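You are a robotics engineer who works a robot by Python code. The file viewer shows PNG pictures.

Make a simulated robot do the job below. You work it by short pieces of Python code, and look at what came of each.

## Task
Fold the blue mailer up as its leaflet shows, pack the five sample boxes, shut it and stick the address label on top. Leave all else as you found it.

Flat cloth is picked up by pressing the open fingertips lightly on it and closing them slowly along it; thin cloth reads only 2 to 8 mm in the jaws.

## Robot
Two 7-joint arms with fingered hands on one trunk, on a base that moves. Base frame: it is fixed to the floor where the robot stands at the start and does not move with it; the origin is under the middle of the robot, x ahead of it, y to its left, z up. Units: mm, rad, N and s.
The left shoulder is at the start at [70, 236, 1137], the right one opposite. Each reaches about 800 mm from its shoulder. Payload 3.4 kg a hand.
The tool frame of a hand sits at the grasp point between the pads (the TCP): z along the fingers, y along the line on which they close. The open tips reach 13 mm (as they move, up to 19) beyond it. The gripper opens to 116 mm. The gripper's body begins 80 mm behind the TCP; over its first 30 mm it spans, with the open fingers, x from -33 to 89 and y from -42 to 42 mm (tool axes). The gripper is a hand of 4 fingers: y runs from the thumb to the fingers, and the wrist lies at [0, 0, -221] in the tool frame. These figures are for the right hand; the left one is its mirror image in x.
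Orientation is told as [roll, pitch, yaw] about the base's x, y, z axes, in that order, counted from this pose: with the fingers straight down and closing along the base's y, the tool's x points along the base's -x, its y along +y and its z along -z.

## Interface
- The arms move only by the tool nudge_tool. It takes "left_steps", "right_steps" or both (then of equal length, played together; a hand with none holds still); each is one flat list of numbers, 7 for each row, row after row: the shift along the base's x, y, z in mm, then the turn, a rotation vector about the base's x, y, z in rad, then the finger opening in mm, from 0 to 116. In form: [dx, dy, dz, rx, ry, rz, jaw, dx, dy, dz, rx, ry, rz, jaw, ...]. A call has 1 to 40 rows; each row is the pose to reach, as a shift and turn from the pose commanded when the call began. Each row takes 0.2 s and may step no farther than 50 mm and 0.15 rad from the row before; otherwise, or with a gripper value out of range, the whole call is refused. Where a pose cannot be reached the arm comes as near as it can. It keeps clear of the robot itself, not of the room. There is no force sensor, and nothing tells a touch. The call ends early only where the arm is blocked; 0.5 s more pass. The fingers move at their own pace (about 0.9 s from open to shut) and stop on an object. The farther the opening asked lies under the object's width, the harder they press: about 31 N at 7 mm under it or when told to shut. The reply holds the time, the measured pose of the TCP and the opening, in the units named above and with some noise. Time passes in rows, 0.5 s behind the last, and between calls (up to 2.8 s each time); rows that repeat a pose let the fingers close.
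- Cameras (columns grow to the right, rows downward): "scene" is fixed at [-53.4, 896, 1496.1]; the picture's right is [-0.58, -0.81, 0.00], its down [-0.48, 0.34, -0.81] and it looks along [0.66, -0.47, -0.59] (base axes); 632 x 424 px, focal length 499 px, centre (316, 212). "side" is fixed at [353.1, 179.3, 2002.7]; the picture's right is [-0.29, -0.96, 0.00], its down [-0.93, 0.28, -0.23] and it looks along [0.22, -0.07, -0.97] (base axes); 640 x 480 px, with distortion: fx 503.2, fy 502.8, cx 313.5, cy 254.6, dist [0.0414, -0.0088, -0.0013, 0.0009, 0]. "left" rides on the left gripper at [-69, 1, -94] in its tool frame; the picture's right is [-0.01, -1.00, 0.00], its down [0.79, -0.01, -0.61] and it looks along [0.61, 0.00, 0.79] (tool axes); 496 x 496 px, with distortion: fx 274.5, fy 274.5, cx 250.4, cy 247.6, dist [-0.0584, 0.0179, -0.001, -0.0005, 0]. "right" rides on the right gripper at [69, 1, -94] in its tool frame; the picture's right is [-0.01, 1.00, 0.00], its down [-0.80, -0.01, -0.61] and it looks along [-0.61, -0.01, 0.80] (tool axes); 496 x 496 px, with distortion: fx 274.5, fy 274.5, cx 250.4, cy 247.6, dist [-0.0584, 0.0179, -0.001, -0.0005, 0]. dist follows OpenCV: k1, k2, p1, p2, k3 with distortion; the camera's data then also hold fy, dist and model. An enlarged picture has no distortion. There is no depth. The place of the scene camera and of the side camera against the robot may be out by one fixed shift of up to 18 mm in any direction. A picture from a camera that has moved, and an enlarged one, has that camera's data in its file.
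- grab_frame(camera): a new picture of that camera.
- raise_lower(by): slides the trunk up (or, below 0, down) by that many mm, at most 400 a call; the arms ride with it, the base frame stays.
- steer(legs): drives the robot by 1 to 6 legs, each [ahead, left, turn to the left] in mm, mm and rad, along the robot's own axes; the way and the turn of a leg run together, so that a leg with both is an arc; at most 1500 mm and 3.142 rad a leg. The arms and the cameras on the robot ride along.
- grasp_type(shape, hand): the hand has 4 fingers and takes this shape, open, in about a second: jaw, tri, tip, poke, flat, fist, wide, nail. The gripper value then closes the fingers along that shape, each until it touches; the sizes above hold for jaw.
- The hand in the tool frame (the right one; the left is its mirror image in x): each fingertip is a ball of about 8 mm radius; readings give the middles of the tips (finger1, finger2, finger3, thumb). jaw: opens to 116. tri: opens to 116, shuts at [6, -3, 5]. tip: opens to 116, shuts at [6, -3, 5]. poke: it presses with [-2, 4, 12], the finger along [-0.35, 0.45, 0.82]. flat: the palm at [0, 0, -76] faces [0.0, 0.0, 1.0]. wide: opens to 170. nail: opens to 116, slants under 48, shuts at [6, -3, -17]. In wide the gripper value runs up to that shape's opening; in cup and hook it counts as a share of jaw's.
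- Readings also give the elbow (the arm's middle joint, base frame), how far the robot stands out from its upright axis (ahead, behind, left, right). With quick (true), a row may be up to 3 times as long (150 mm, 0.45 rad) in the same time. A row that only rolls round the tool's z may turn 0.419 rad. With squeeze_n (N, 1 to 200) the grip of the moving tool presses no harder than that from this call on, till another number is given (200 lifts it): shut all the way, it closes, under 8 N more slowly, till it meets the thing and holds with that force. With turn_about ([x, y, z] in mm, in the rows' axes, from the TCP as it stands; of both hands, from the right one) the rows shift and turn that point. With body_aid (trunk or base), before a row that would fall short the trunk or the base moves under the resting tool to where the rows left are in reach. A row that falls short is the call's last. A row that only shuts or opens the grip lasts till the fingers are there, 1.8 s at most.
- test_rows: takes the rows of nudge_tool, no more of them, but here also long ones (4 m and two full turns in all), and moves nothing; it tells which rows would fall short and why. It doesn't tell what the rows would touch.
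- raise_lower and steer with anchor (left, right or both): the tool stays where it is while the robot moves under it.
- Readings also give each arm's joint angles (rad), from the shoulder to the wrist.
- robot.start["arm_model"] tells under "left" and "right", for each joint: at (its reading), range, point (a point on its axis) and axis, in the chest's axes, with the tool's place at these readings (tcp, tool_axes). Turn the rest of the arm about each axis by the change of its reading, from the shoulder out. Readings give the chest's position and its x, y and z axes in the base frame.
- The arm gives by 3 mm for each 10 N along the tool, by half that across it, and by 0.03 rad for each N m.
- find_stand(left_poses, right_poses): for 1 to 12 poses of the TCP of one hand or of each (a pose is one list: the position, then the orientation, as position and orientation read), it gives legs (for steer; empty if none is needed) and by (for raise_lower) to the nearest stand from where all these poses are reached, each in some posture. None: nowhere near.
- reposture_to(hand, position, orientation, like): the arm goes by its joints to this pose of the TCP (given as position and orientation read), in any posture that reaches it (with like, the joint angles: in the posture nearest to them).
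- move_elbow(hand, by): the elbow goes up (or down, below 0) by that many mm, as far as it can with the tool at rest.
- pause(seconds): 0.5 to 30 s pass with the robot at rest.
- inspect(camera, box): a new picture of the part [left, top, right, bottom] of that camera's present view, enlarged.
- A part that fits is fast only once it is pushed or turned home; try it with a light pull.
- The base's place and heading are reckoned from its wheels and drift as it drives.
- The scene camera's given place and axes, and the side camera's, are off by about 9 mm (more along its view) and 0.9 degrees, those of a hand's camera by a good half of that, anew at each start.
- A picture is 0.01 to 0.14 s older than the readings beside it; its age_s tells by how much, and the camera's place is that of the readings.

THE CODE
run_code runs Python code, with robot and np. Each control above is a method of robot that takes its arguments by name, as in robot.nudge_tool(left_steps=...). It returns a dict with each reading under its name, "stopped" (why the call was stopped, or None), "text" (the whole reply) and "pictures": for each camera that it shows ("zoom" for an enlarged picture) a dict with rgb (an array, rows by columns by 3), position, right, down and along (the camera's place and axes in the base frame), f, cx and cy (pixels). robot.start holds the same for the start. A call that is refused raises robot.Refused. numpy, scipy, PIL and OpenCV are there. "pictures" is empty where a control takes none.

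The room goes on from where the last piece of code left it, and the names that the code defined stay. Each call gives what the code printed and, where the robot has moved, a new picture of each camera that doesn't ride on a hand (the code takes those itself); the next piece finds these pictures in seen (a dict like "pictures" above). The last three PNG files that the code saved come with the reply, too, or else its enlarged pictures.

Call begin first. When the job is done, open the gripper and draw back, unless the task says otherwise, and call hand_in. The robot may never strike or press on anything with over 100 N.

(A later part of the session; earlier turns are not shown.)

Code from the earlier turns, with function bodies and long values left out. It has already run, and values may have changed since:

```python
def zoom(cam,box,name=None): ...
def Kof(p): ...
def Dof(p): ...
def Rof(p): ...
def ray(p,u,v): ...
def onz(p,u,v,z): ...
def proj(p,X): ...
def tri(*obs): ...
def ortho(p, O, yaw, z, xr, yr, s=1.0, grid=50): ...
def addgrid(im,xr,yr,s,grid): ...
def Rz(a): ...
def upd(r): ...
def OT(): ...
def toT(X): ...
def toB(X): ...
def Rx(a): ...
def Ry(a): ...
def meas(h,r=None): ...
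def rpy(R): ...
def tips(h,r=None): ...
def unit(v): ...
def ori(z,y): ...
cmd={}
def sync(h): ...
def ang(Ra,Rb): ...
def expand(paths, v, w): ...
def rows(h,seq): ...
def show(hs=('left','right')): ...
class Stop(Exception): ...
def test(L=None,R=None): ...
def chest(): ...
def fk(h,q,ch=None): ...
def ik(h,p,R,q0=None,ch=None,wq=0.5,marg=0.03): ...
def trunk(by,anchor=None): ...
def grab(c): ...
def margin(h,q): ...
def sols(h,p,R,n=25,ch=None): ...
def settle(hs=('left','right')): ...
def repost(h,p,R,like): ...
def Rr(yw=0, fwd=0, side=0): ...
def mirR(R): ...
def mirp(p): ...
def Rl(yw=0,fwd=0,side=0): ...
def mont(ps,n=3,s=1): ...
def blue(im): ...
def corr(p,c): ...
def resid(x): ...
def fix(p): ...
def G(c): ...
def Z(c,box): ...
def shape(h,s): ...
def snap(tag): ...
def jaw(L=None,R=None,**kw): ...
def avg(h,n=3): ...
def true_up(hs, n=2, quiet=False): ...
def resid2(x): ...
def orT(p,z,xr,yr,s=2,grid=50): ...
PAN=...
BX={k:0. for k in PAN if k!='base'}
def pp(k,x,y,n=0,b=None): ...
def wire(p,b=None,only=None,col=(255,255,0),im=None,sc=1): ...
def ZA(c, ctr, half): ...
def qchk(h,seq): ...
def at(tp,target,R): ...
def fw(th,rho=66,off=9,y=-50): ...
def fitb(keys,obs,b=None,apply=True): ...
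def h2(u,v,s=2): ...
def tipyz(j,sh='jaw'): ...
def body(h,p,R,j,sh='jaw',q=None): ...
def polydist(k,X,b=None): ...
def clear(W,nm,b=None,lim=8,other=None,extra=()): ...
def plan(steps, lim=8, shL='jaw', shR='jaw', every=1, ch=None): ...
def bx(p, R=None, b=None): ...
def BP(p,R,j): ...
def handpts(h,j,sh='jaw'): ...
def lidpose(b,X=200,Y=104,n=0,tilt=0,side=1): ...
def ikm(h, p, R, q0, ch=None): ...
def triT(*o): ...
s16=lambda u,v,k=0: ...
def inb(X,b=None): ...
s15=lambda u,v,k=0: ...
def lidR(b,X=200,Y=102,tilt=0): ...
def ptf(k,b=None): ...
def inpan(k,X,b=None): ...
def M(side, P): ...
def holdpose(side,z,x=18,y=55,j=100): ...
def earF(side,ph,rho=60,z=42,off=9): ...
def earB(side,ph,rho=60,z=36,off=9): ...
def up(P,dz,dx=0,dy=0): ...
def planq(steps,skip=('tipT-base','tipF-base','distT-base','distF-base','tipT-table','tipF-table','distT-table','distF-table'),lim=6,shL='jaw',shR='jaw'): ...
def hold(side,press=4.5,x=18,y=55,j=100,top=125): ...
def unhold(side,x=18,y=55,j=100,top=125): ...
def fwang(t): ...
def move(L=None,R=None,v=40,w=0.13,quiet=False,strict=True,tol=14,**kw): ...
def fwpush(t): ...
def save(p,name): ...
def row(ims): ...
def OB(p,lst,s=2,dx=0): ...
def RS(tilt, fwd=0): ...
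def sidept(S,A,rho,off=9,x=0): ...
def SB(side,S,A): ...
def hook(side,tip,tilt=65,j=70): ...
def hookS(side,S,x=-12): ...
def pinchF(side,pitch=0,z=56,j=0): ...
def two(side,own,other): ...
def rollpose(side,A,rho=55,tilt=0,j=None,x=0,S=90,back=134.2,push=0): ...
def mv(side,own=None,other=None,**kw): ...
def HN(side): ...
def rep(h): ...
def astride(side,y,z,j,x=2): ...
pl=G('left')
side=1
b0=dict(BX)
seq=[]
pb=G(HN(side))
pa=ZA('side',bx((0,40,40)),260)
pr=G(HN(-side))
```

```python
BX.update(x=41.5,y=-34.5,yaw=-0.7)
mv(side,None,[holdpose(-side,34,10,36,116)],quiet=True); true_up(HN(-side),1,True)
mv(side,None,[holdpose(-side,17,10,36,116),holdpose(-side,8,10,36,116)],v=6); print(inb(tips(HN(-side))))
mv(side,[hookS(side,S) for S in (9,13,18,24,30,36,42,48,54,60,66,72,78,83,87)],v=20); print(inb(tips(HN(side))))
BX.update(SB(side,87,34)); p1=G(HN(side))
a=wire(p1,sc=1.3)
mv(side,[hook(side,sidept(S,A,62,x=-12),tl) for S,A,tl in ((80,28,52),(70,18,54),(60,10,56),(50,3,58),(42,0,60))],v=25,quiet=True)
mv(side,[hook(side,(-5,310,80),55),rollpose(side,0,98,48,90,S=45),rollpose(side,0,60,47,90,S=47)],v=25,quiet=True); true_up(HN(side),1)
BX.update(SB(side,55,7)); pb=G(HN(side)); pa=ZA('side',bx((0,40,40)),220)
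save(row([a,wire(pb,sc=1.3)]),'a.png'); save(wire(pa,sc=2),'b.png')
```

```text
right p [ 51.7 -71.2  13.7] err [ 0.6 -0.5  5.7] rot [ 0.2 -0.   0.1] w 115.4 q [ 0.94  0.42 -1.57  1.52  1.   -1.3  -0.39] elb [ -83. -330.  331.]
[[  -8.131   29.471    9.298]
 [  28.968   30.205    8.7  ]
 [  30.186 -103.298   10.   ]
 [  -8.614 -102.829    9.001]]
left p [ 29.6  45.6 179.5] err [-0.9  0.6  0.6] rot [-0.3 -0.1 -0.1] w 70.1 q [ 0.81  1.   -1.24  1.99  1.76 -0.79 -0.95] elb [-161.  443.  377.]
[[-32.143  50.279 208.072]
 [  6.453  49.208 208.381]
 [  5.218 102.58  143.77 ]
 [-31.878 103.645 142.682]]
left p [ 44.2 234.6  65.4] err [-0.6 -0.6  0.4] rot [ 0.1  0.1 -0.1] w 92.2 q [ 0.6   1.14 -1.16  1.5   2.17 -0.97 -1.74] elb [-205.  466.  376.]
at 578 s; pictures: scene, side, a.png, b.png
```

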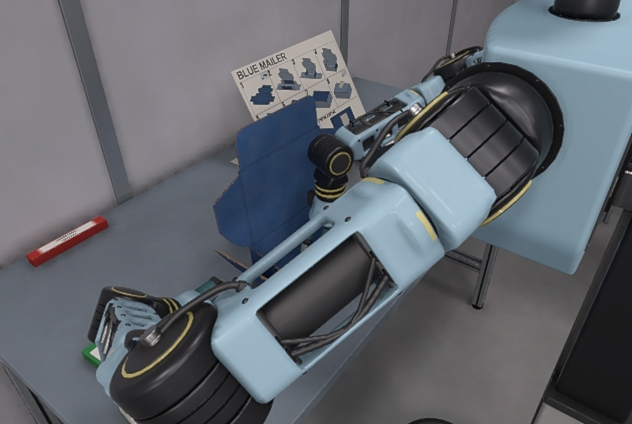

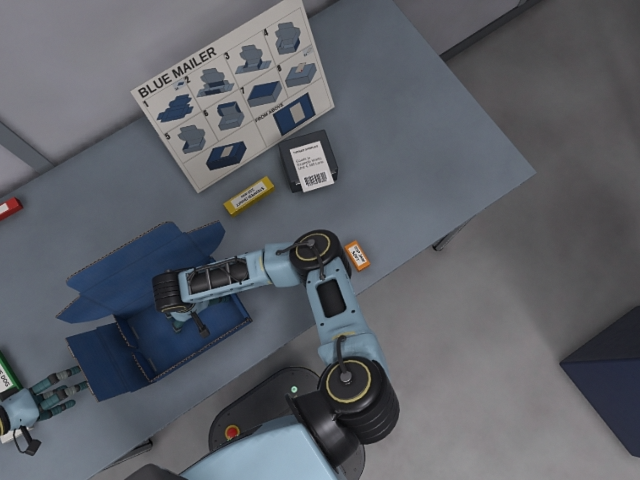

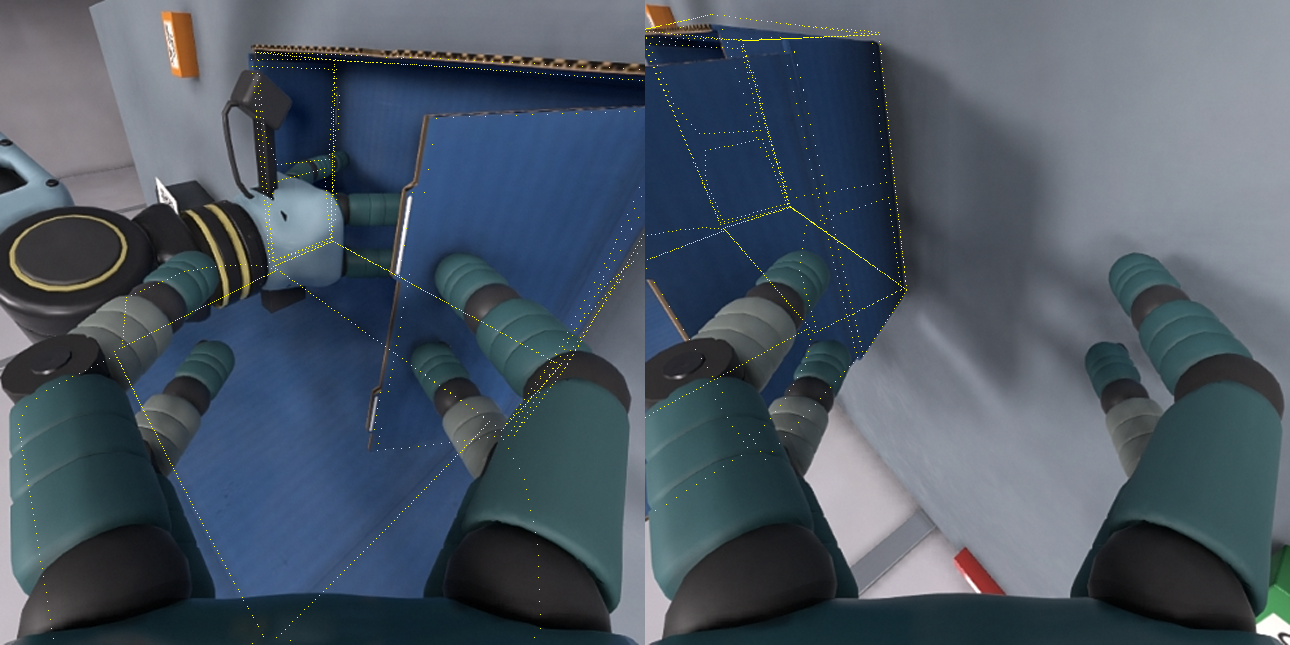

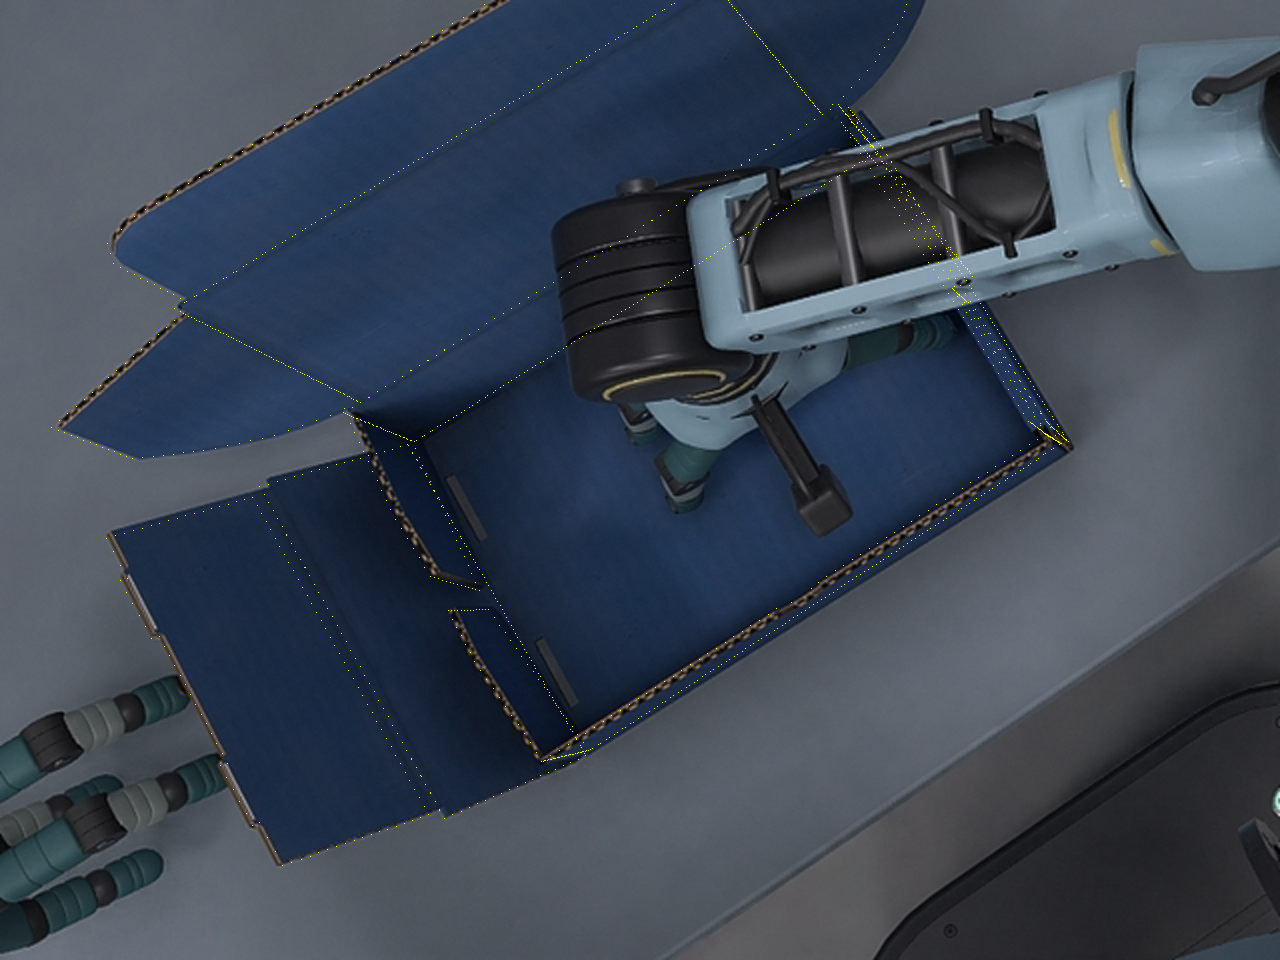

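```python
import inspect as _i
print(PAN)
s=ZA('side',[41,0,40],260); c=ZA('scene',[41,30,40],220); l=G('left'); r=G('right')
save(row([wire(s,sc=1),wire(c,sc=1)]),'a.png'); save(row([wire(l,sc=2),wire(r,sc=2)]),'b.png'); show()
```

```text
{'base': (None, None, None, [(-81, -125), (-81, 125), (81.5, 125), (81.5, -125)]), 'F': ('base', (-81, 0), (0, 1), [(-81, -122), (-81, 122), (-158, 122), (-158, 10), (-149, 5), (-149, -5), (-158, -10), (-158, -122)]), 'B': ('base', (81.5, 0), (0, -1), [(81.5, -122), (81.5, 122), (158.5, 122), (158.5, -122)]), 'L': ('B', (158.5, 0), (0, -1), [(158.5, -114), (158.5, 114), (316.5, 114), (316.5, -114)]), 'T': ('L', (316.5, 0), (0, -1), [(316.5, -109), (316.5, 109), (368, 109), (382, 103), (388.5, 89), (388.5, -89), (382, -103), (368, -109)]), 'EFl': ('F', (0, 122), (1, 0), [(-84, 122), (-84, 199), (-141, 199), (-153, 173), (-156, 122)]), 'EBl': ('B', (0, 122), (1, 0), [(84.5, 122), (84.5, 199), (141, 199), (153, 173), (156.5, 122)]), 'Dl': ('L', (0, 114), (1, 0), [(161, 114), (163, 126), (176, 146), (200, 166), (228, 182), (287, 182), (310, 114)]), 'Sl': ('base', (0, 125), (1, 0), [(-82, 125), (-82, 203.5), (82, 203.5), (82, 125)]), 'Rl': ('Sl', (0, 203.5), (1, 0), [(-78, 203.5), (-78, 209.5), (78, 209.5), (78, 203.5)]), 'Il': ('Rl', (0, 209.5), (1, 0), [(-78, 209.5), (-75, 285), (-56, 285), (-56, 288.5), (-29, 288.5), (-29, 285), (29, 285), (29, 288.5), (56, 288.5), (56, 285), (75, 285), (78, 209.5)]), 'EFr': ('F', (0, -122), (-1, 0), [(-84, -122), (-84, -199), (-141, -199), (-153, -173), (-156, -122)]), 'EBr': ('B', (0, -122), (-1, 0), [(84.5, -122), (84.5, -199), (141, -199), (153, -173), (156.5, -122)]), 'Dr': ('L', (0, -114), (-1, 0), [(161, -114), (163, -126), (176, -146), (200, -166), (228, -182), (287, -182), (310, -114)]), 'Sr':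 ('base', (0, -125), (-1, 0), [(-82, -125), (-82, -203.5), (82, -203.5), (82, -125)]), 'Rr': ('Sr', (0, -203.5), (-1, 0), [(-78, -203.5), (-78, -209.5), (78, -209.5), (78, -203.5)]), 'Ir': ('Rr', (0, -209.5), (-1, 0), [(-78, -209.5), (-75, -285), (-56, -285), (-56, -288.5), (-29, -288.5), (-29, -285), (29, -285), (29, -288.5), (56, -288.5), (56, -285), (75, -285), (78, -209.5)])}
left p [ 44.2 234.6  65.4] err [-0.6 -0.6  0.4] rot [ 0.1  0.1 -0.1] w 92.2 q [ 0.6   1.14 -1.16  1.5   2.17 -0.97 -1.74] elb [-205.  466.  376.]
right p [ 51.7 -71.   14.2] err [ 0.7 -0.3  6.2] rot [-0.1  0.1 -0.1] w 115.4 q [ 0.95  0.42 -1.57  1.52  1.   -1.3  -0.38] elb [ -85. -329.  329.]
at 578 s; pictures: a.png, b.png
```

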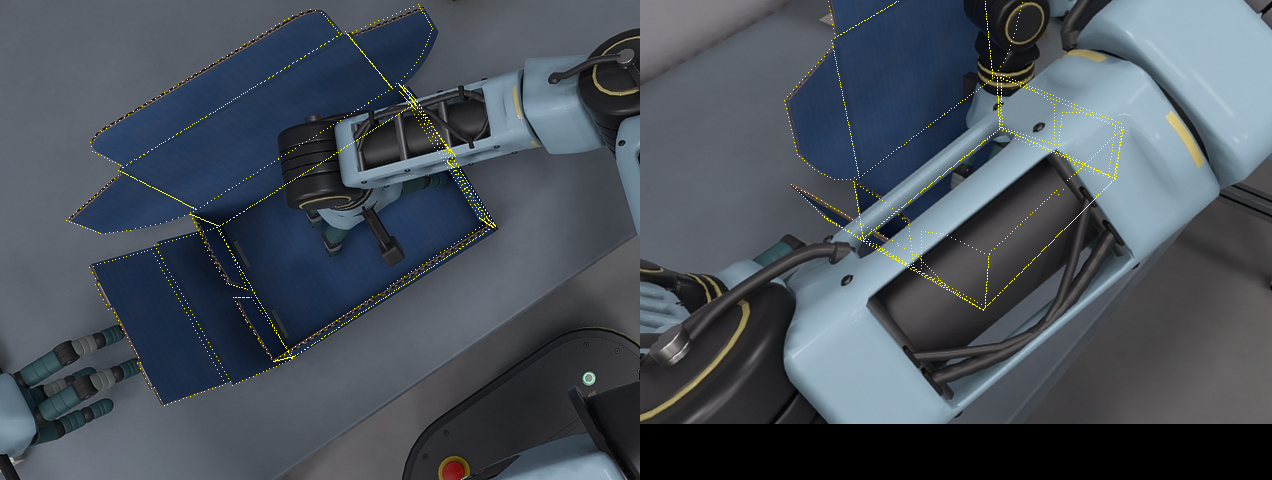

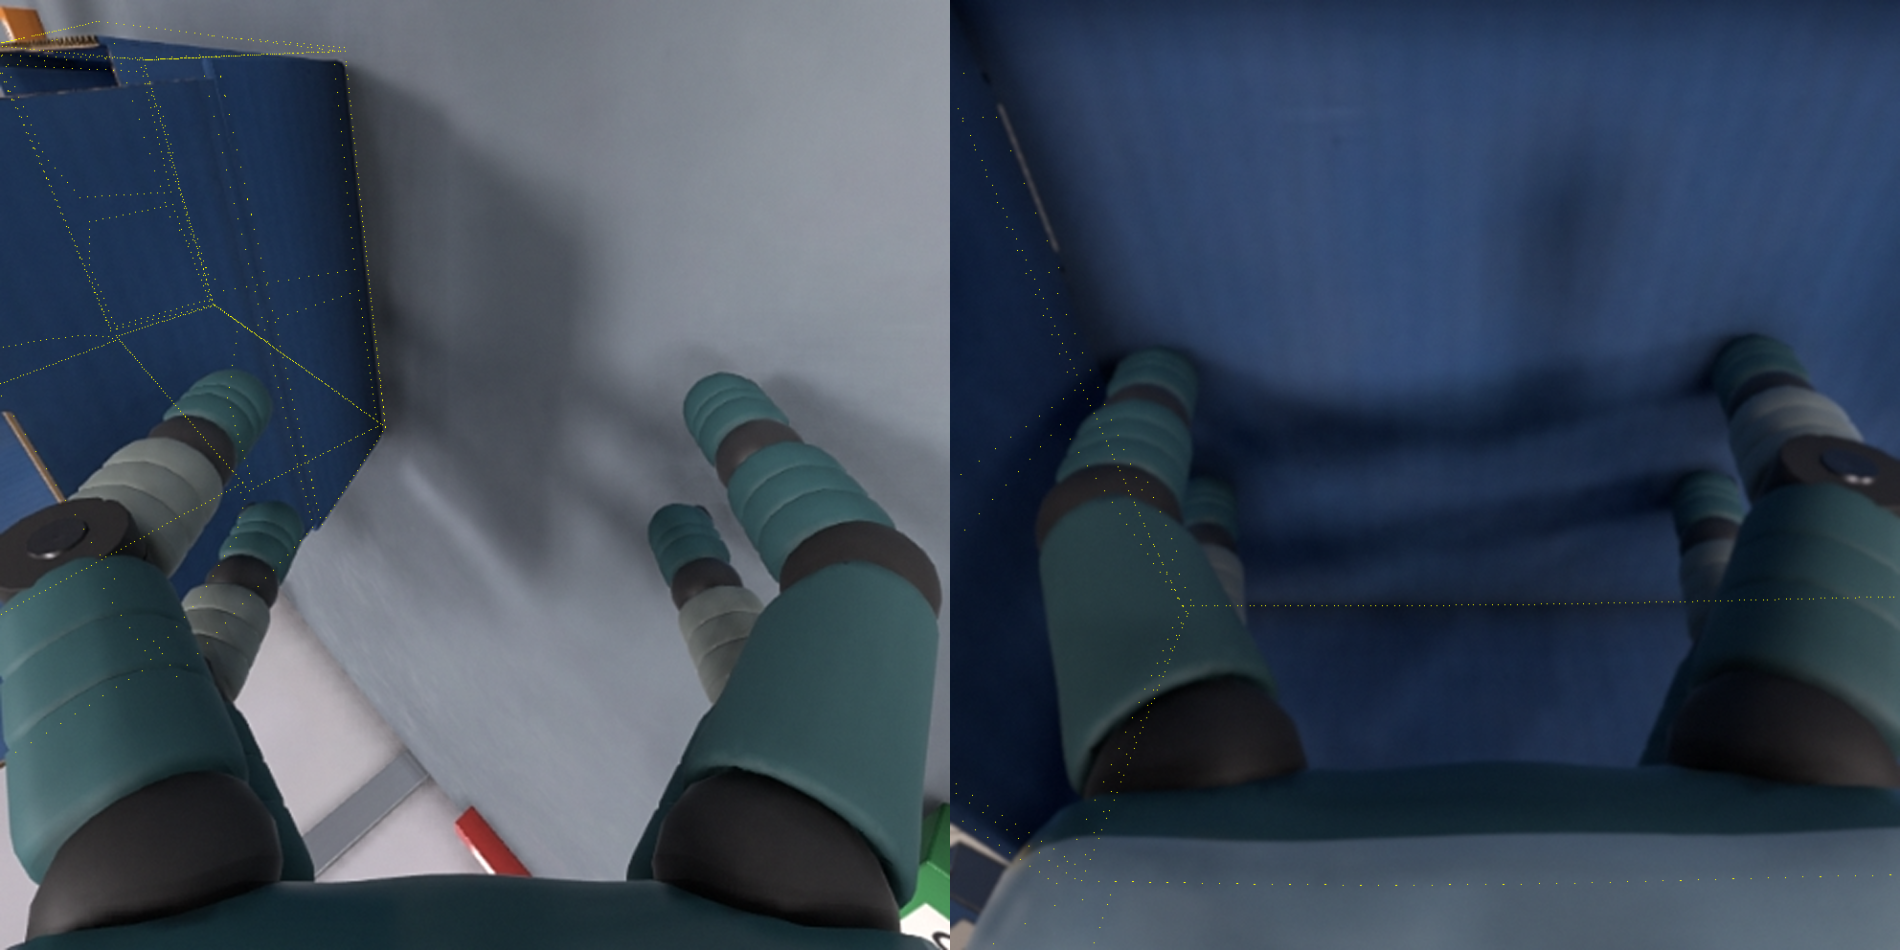

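```python
side=1
seq1=[(50,4,60,47),(56,8,59,45),(62,13,58,42),(68,18,57,39),(74,23,56,36),(80,28,55,33),(86,33,54,30),(90,40,53,27),(90,50,52,24),(90,60,52,21),(90,72,52,18)]
seq2=[(90,80,52,16),(90,88,53,14),(90,96,54,12),(90,104,55,10),(90,116,58,4),(90,124,61,3),(90,132,63,2),(90,140,65,1),(90,148,67,0),(90,155,68,0),(90,160,68,0)]
planq([(rollpose(1,A,rho,t,90,S=S,x=1),None,SB(1,S,A)) for S,A,rho,t in seq1[::2]+seq2[::2]])
```

```text
0 l {'Sl': 50, 'Rl': 2.08, 'Il': 1.92} e0 m0.70 q7 -1.7 {'tipF-Il': 0.0, 'distF-Il': -0.0}
1 l {'Sl': 62, 'Rl': 6.76, 'Il': 6.24} e0 m0.80 q7 -1.4 {'tipF-Il': 0.0, 'distF-Il': 3.0}
2 l {'Sl': 74, 'Rl': 11.96, 'Il': 11.04} e0 m0.67 q7 -1.1 {'tipF-Il': 0.0, 'distF-Il': 6.0}
3 l {'Sl': 86, 'Rl': 17.16, 'Il': 15.84} e0 m0.61 q7 -0.9 {'tipF-Il': 0.0}
4 l {'Sl': 90, 'Rl': 26.0, 'Il': 24.0} e0 m0.61 q7 -0.7 {'tipF-Il': 0.0}
5 l {'Sl': 90, 'Rl': 37.44, 'Il': 34.56} e0 m0.64 q7 -0.6 {'tipF-Il': 0.0}
6 l {'Sl': 90, 'Rl': 41.6, 'Il': 38.4} e0 m0.65 q7 -0.5 {'tipF-Il': 0.0}
7 l {'Sl': 90, 'Rl': 49.92, 'Il': 46.08} e0 m0.69 q7 -0.5 {'tipF-Il': 0.0}
8 l {'Sl': 90, 'Rl': 60.32, 'Il': 55.68} e0 m0.66 q7 -0.4 {'tipF-Il': 0.0}
9 l {'Sl': 90, 'Rl': 68.64, 'Il': 63.36} e0 m0.67 q7 -0.4 {'tipF-Il': 0.0}
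10 l {'Sl': 90, 'Rl': 76.96000000000001, 'Il': 71.03999999999999} e0 m0.67 q7 -0.4 {'tipF-Il': 0.0}
11 l {'Sl': 90, 'Rl': 83.2, 'Il': 76.8} e0 m0.70 q7 -0.4 {'tipF-Il': 0.0, 'distF-Il': 5.0}
at 578 s; pictures: none, as the robot has not moved
```

```python
move(L=[rollpose(1,A,rho,t,90,S=S,x=1) for S,A,rho,t in seq1[:9]],v=15,tol=9,squeeze_n=1,quiet=True); rep('left'); rep('right')
BX.update(SB(1,90,50))
s=ZA('side',[41,60,60],170); l=G('left'); r=G('right')
save(row([wire(s,sc=2)]),'a.png'); save(row([wire(l,sc=2),wire(r,sc=2)]),'b.png')
```

```text
err [0.7 0.9 1. ] rot [ 0.1 -0.  -0.1] w 92.4 tips [[-17.0, 89.0, 126.0], [21.0, 89.0, 126.0]]
err [ 0.7 -0.4  6. ] rot [ 0.1  0.2 -0.2] w 115.7 tips [[-8.0, 30.0, 10.0], [30.0, 29.0, 9.0]]
at 581 s; pictures: scene, side, a.png, b.png
```

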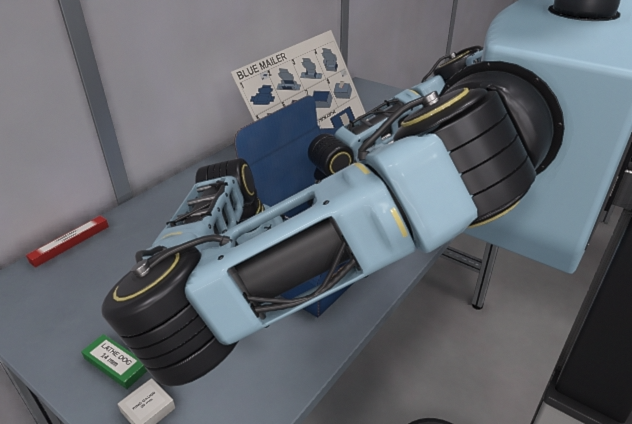

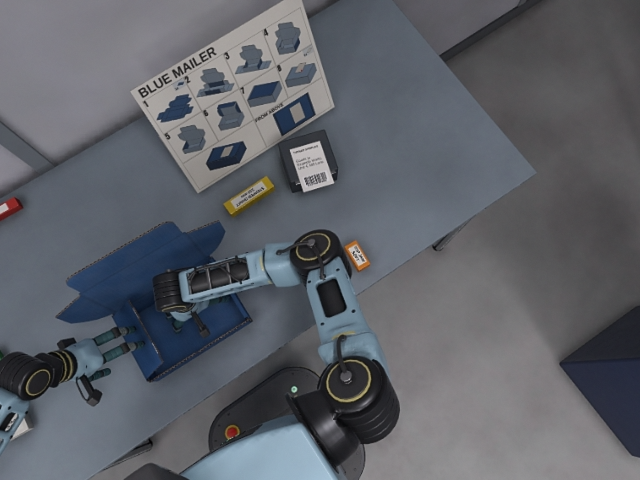

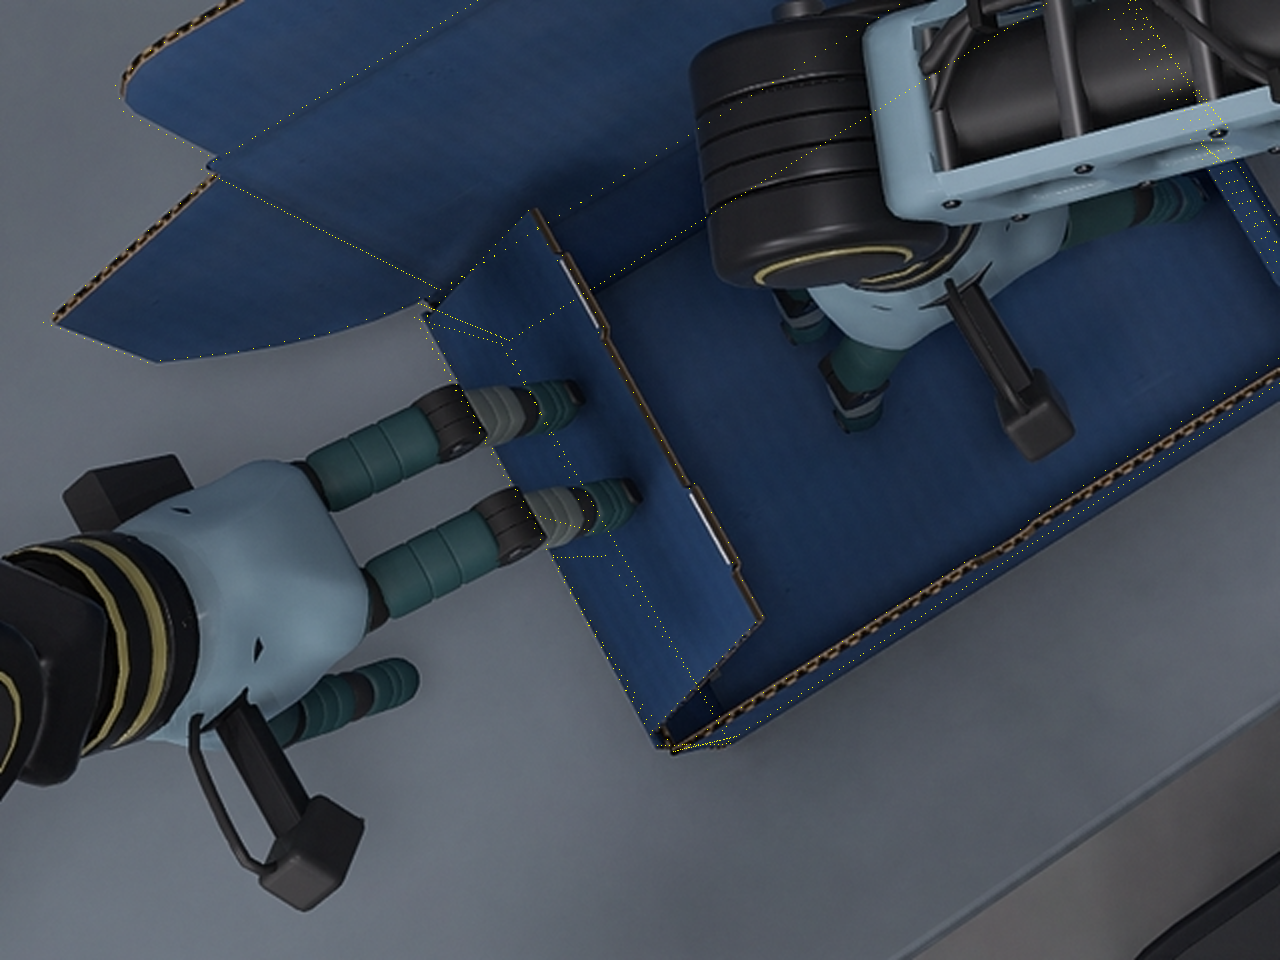

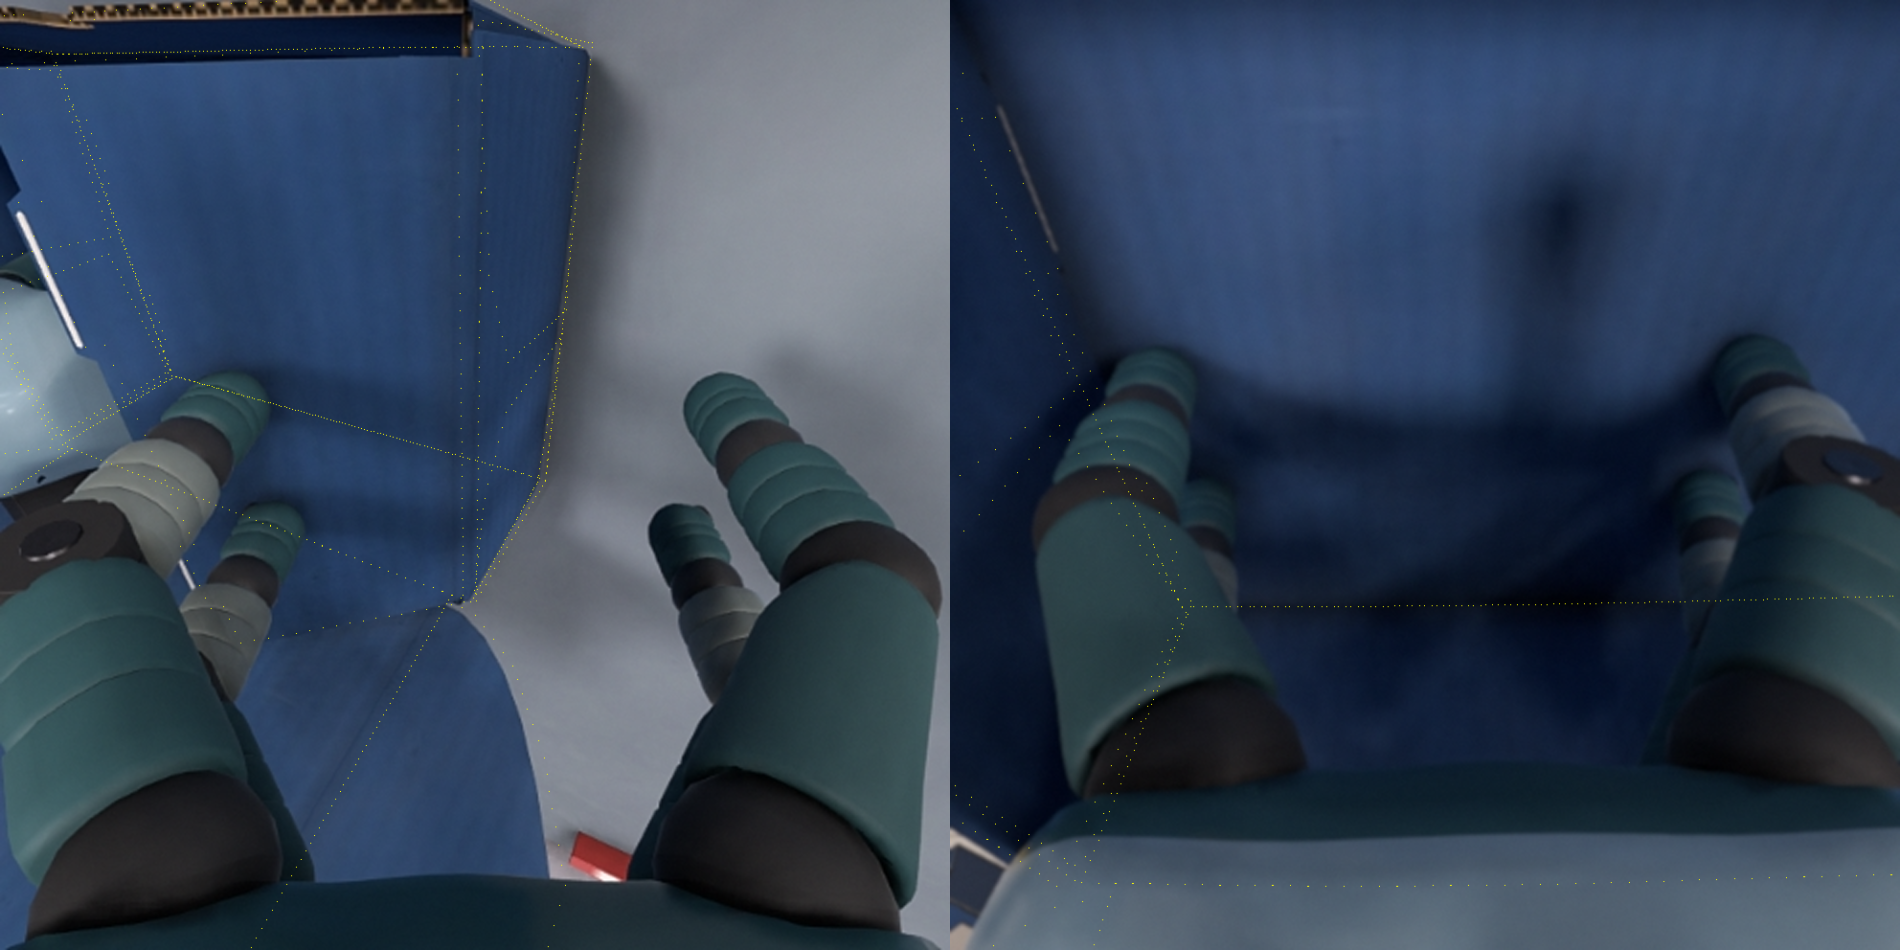

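```python
move(L=[rollpose(1,A,rho,t,90,S=S,x=1) for S,A,rho,t in seq1[9:]+seq2[:4]],v=15,tol=9,squeeze_n=1,quiet=True); rep('left'); rep('right')
BX.update(SB(1,90,104))
s=ZA('side',[41,60,60],170); l=G('left'); r=G('right')
save(row([wire(s,sc=2)]),'a.png'); save(row([wire(l,sc=2),wire(r,sc=2)]),'b.png')
```

```text
err [-1.5  0.7  1.6] rot [-0.1  0.1 -0. ] w 92.1 tips [[-19.0, 64.0, 81.0], [19.0, 65.0, 80.0]]
err [ 0.7 -0.7  5.9] rot [ 0.1  0.1 -0.2] w 115.4 tips [[-8.0, 30.0, 10.0], [30.0, 29.0, 9.0]]
at 583 s; pictures: scene, side, a.png, b.png
```

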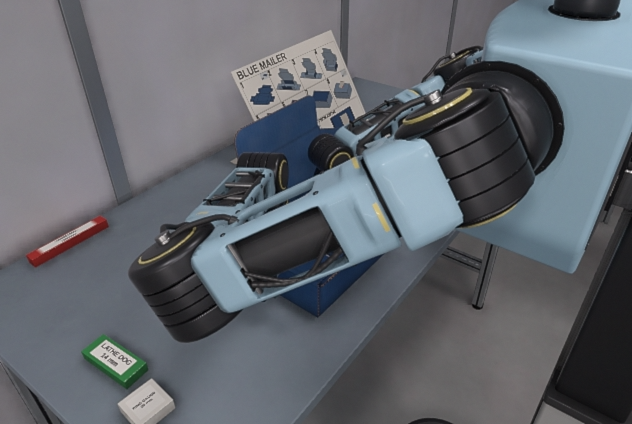

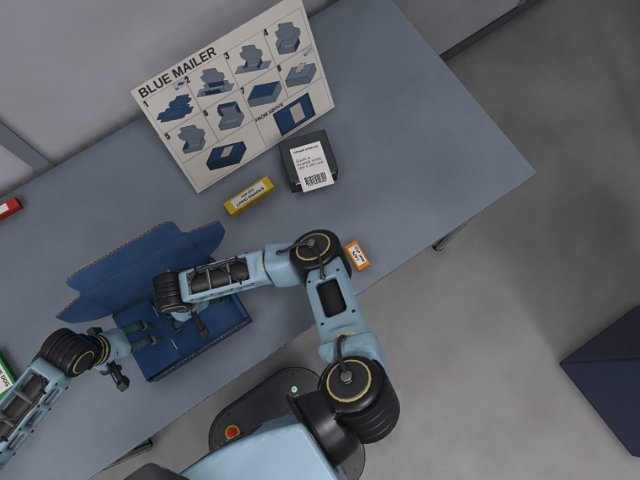

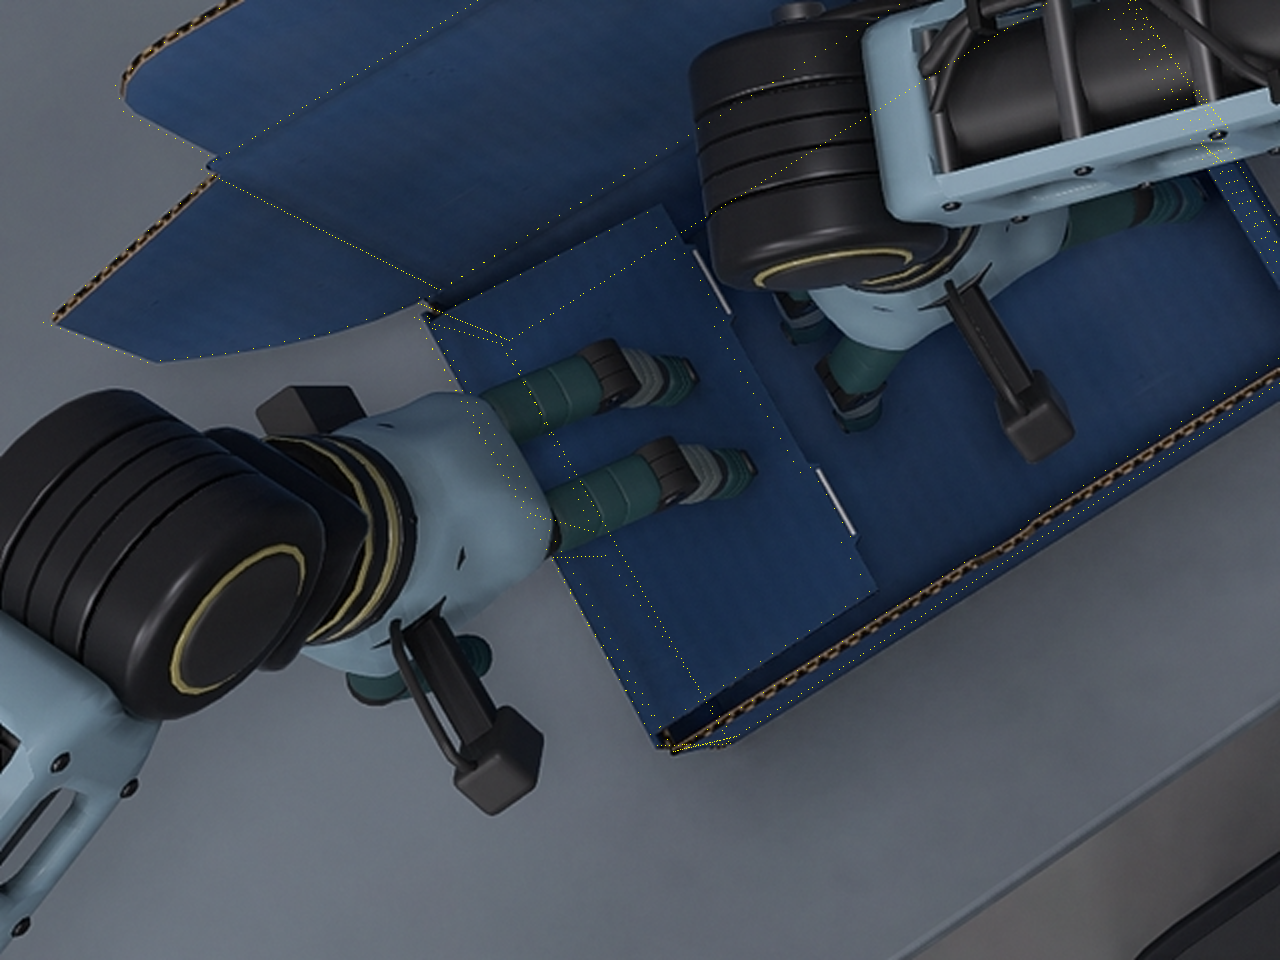

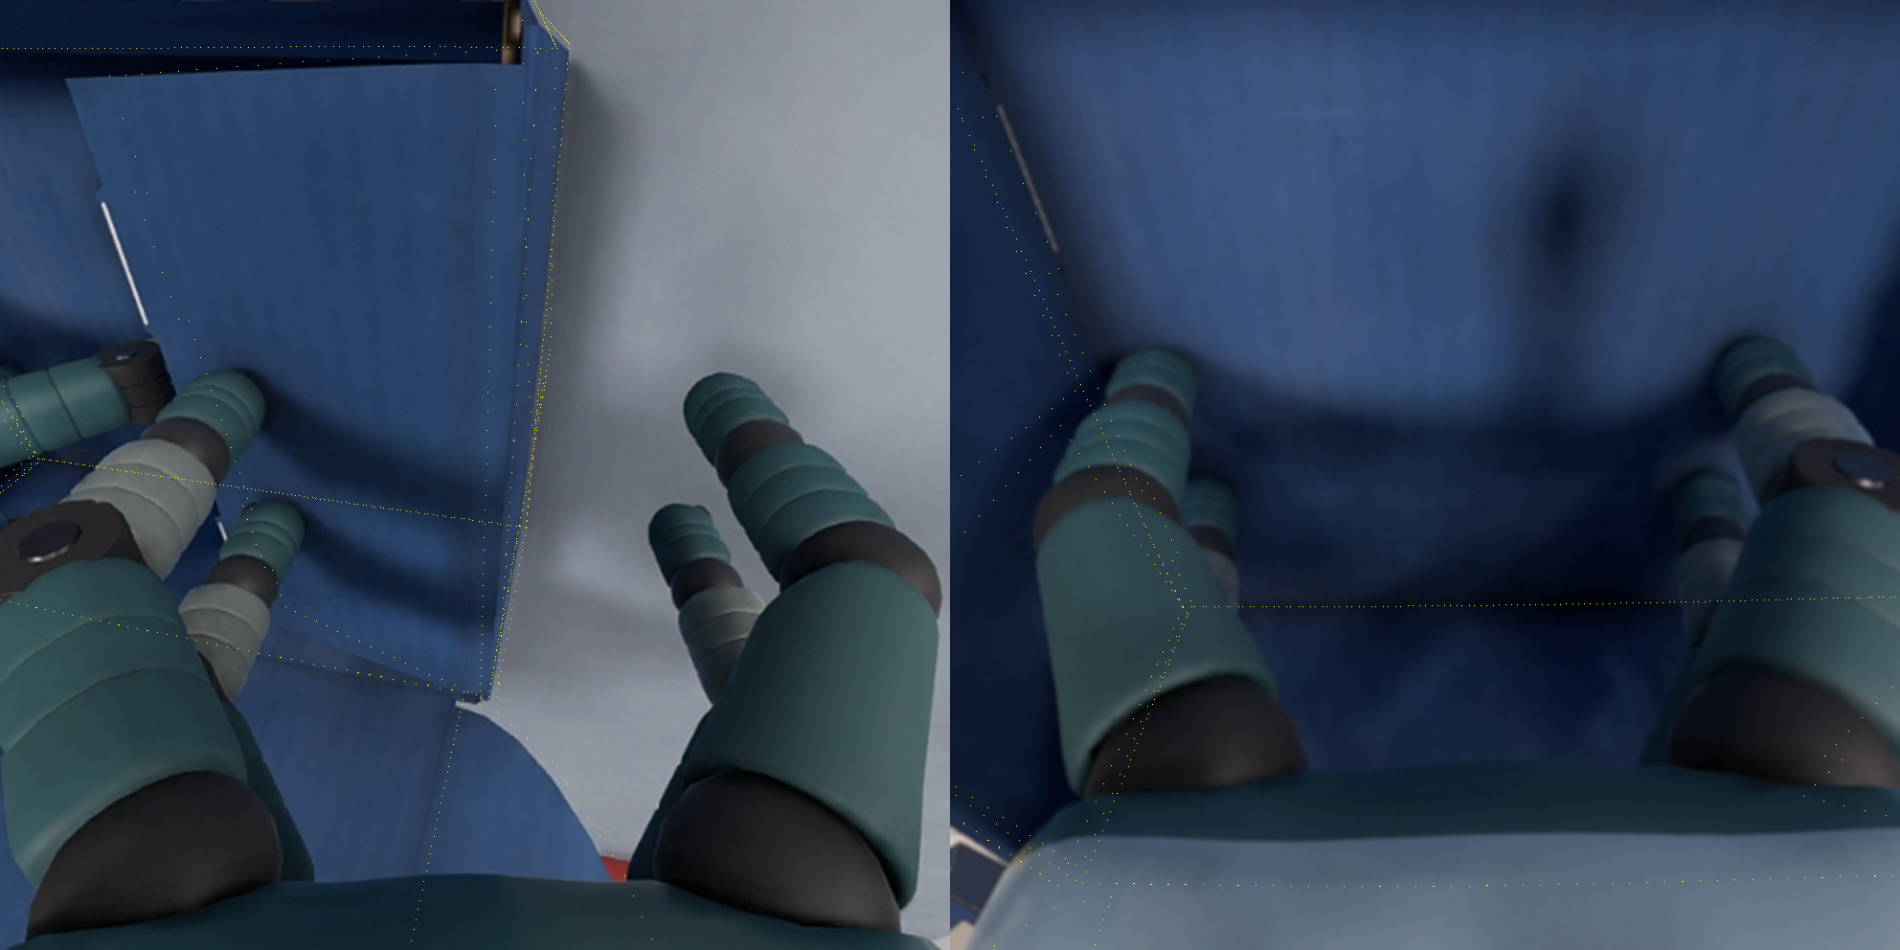

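```python
move(L=[rollpose(1,A,rho,t,90,S=S,x=1.5) for S,A,rho,t in seq2[4:8]],v=15,tol=9,squeeze_n=1,quiet=True); rep('left'); rep('right')
BX.update(SB(1,90,138))
s=ZA('side',[41,60,60],170); l=G('left'); r=G('right')
save(row([wire(s,sc=2)]),'a.png'); save(row([wire(l,sc=2),wire(r,sc=2)]),'b.png')
```

```text
err [-4.1 -0.3  1.1] rot [-0.1  0.2  0. ] w 93.6 tips [[-22.0, 70.0, 37.0], [16.0, 68.0, 38.0]]
err [ 0.7 -0.8  6. ] rot [ 0.1  0.2 -0.1] w 116.0 tips [[-8.0, 29.0, 9.0], [30.0, 29.0, 9.0]]
at 584 s; pictures: scene, side, a.png, b.png
```

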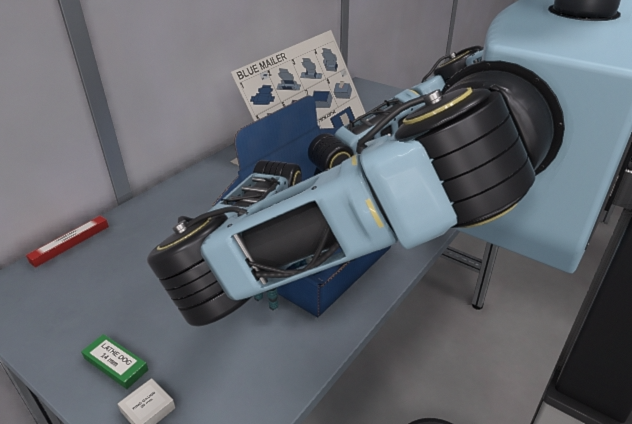

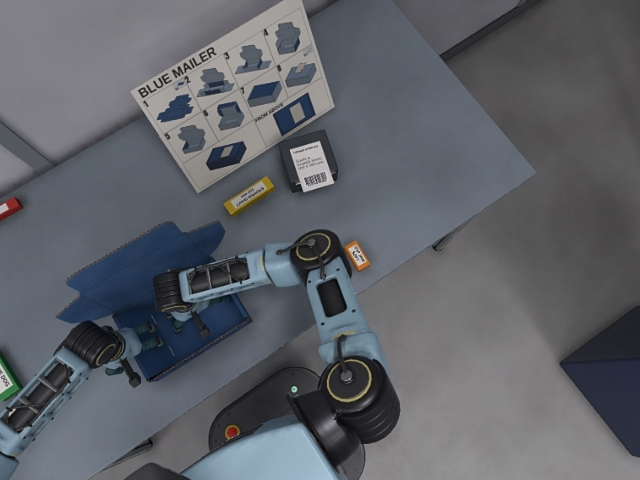

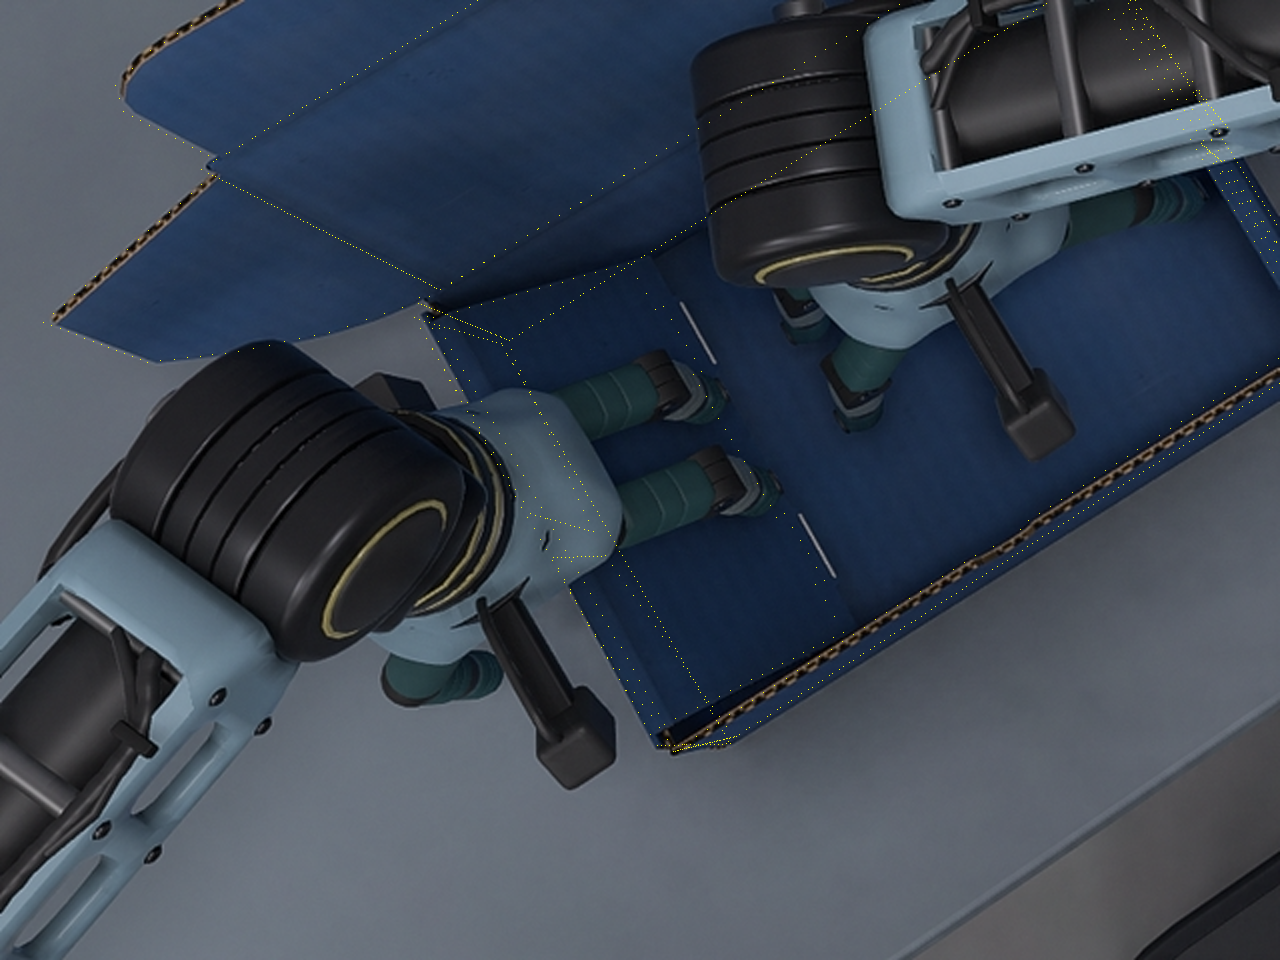

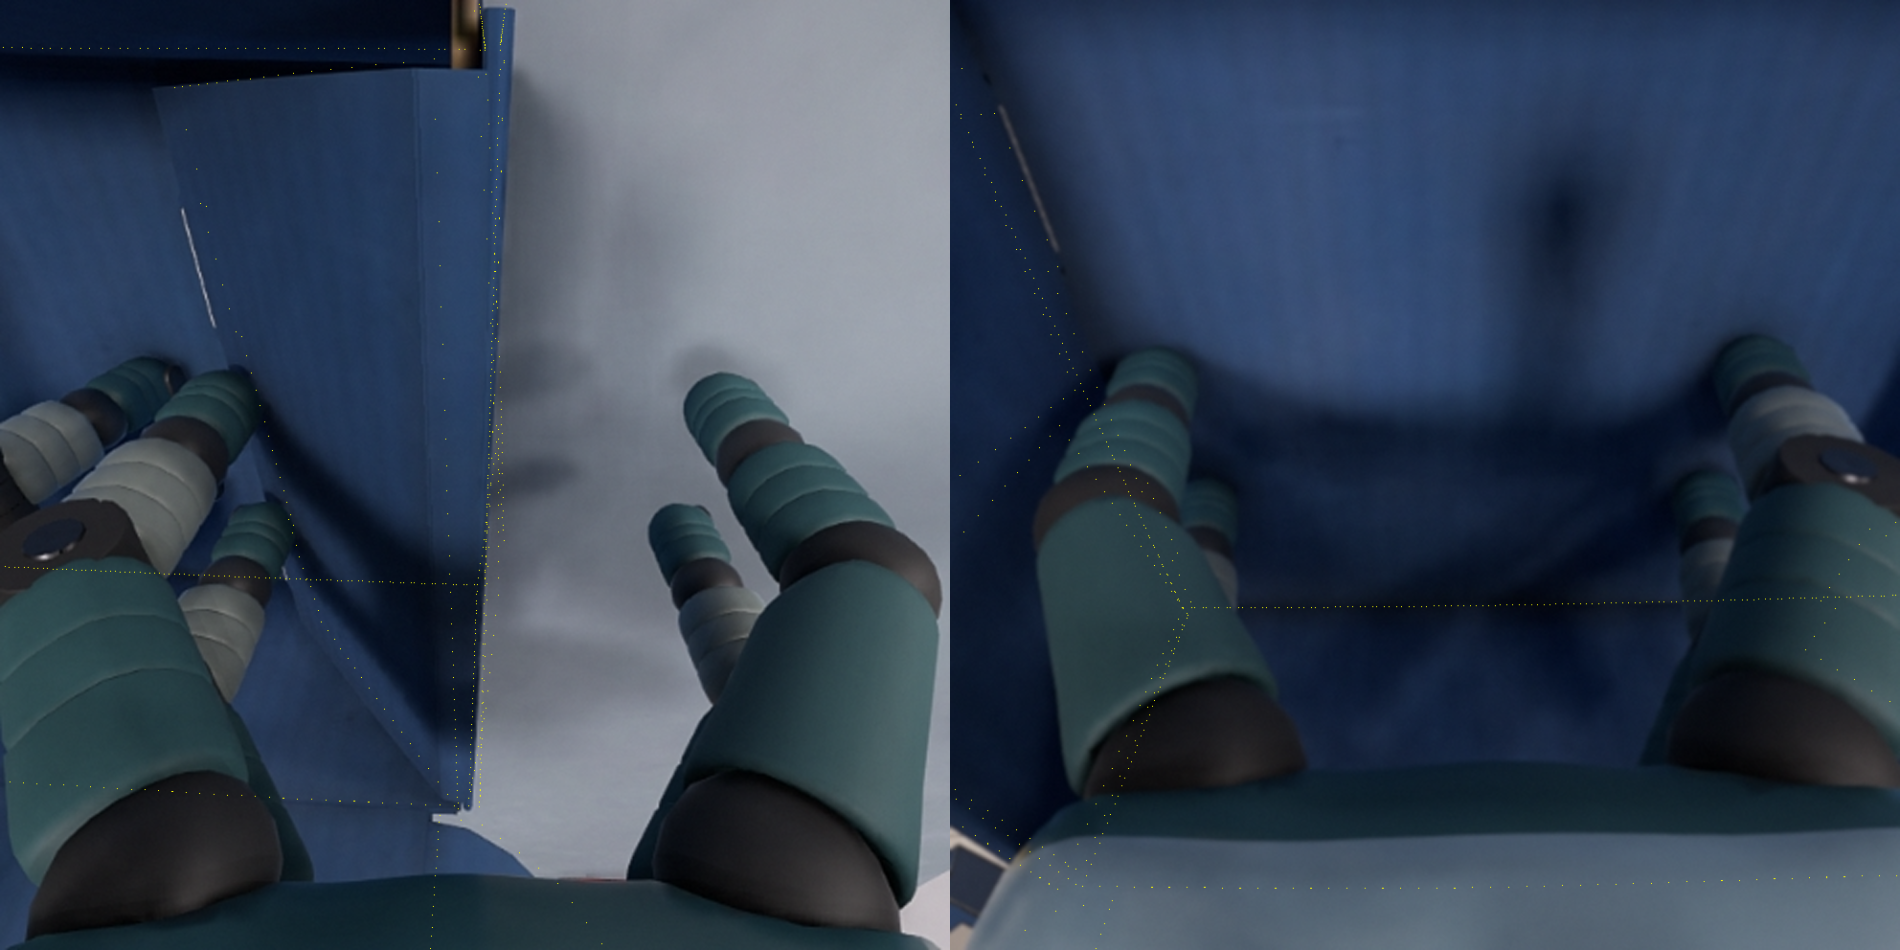

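```python
move(L=[rollpose(1,A,rho,0,90,S=90,x=3) for A,rho in [(148,66),(155,66.5),(160,66.5)]],v=15,tol=9,squeeze_n=1,quiet=True); rep('left'); rep('right')
BX.update(SB(1,90,158))
s=ZA('side',[41,60,60],170); l=G('left'); r=G('right')
save(row([wire(s,sc=2)]),'a.png'); save(row([wire(l,sc=2),wire(r,sc=2)]),'b.png'); print(inb(cmd['left'][0]),inb(tips('left')).round(1))
```

```text
err [-1.8 -2.1  1.5] rot [-0.3  0.2 -0.1] w 91.3 tips [[-18.0, 87.0, 22.0], [20.0, 86.0, 22.0]]
err [ 0.7 -0.6  6. ] rot [ 0.1  0.1 -0.1] w 115.6 tips [[-8.0, 29.0, 9.0], [30.0, 29.0, 9.0]]
[  3.    140.841  25.499] [[-18.3  87.3  22.4]
 [ 19.6  85.6  21.9]
 [ 20.1 191.1  21.4]
 [-18.5 191.9  21.9]]
at 585 s; pictures: scene, side, a.png, b.png
```

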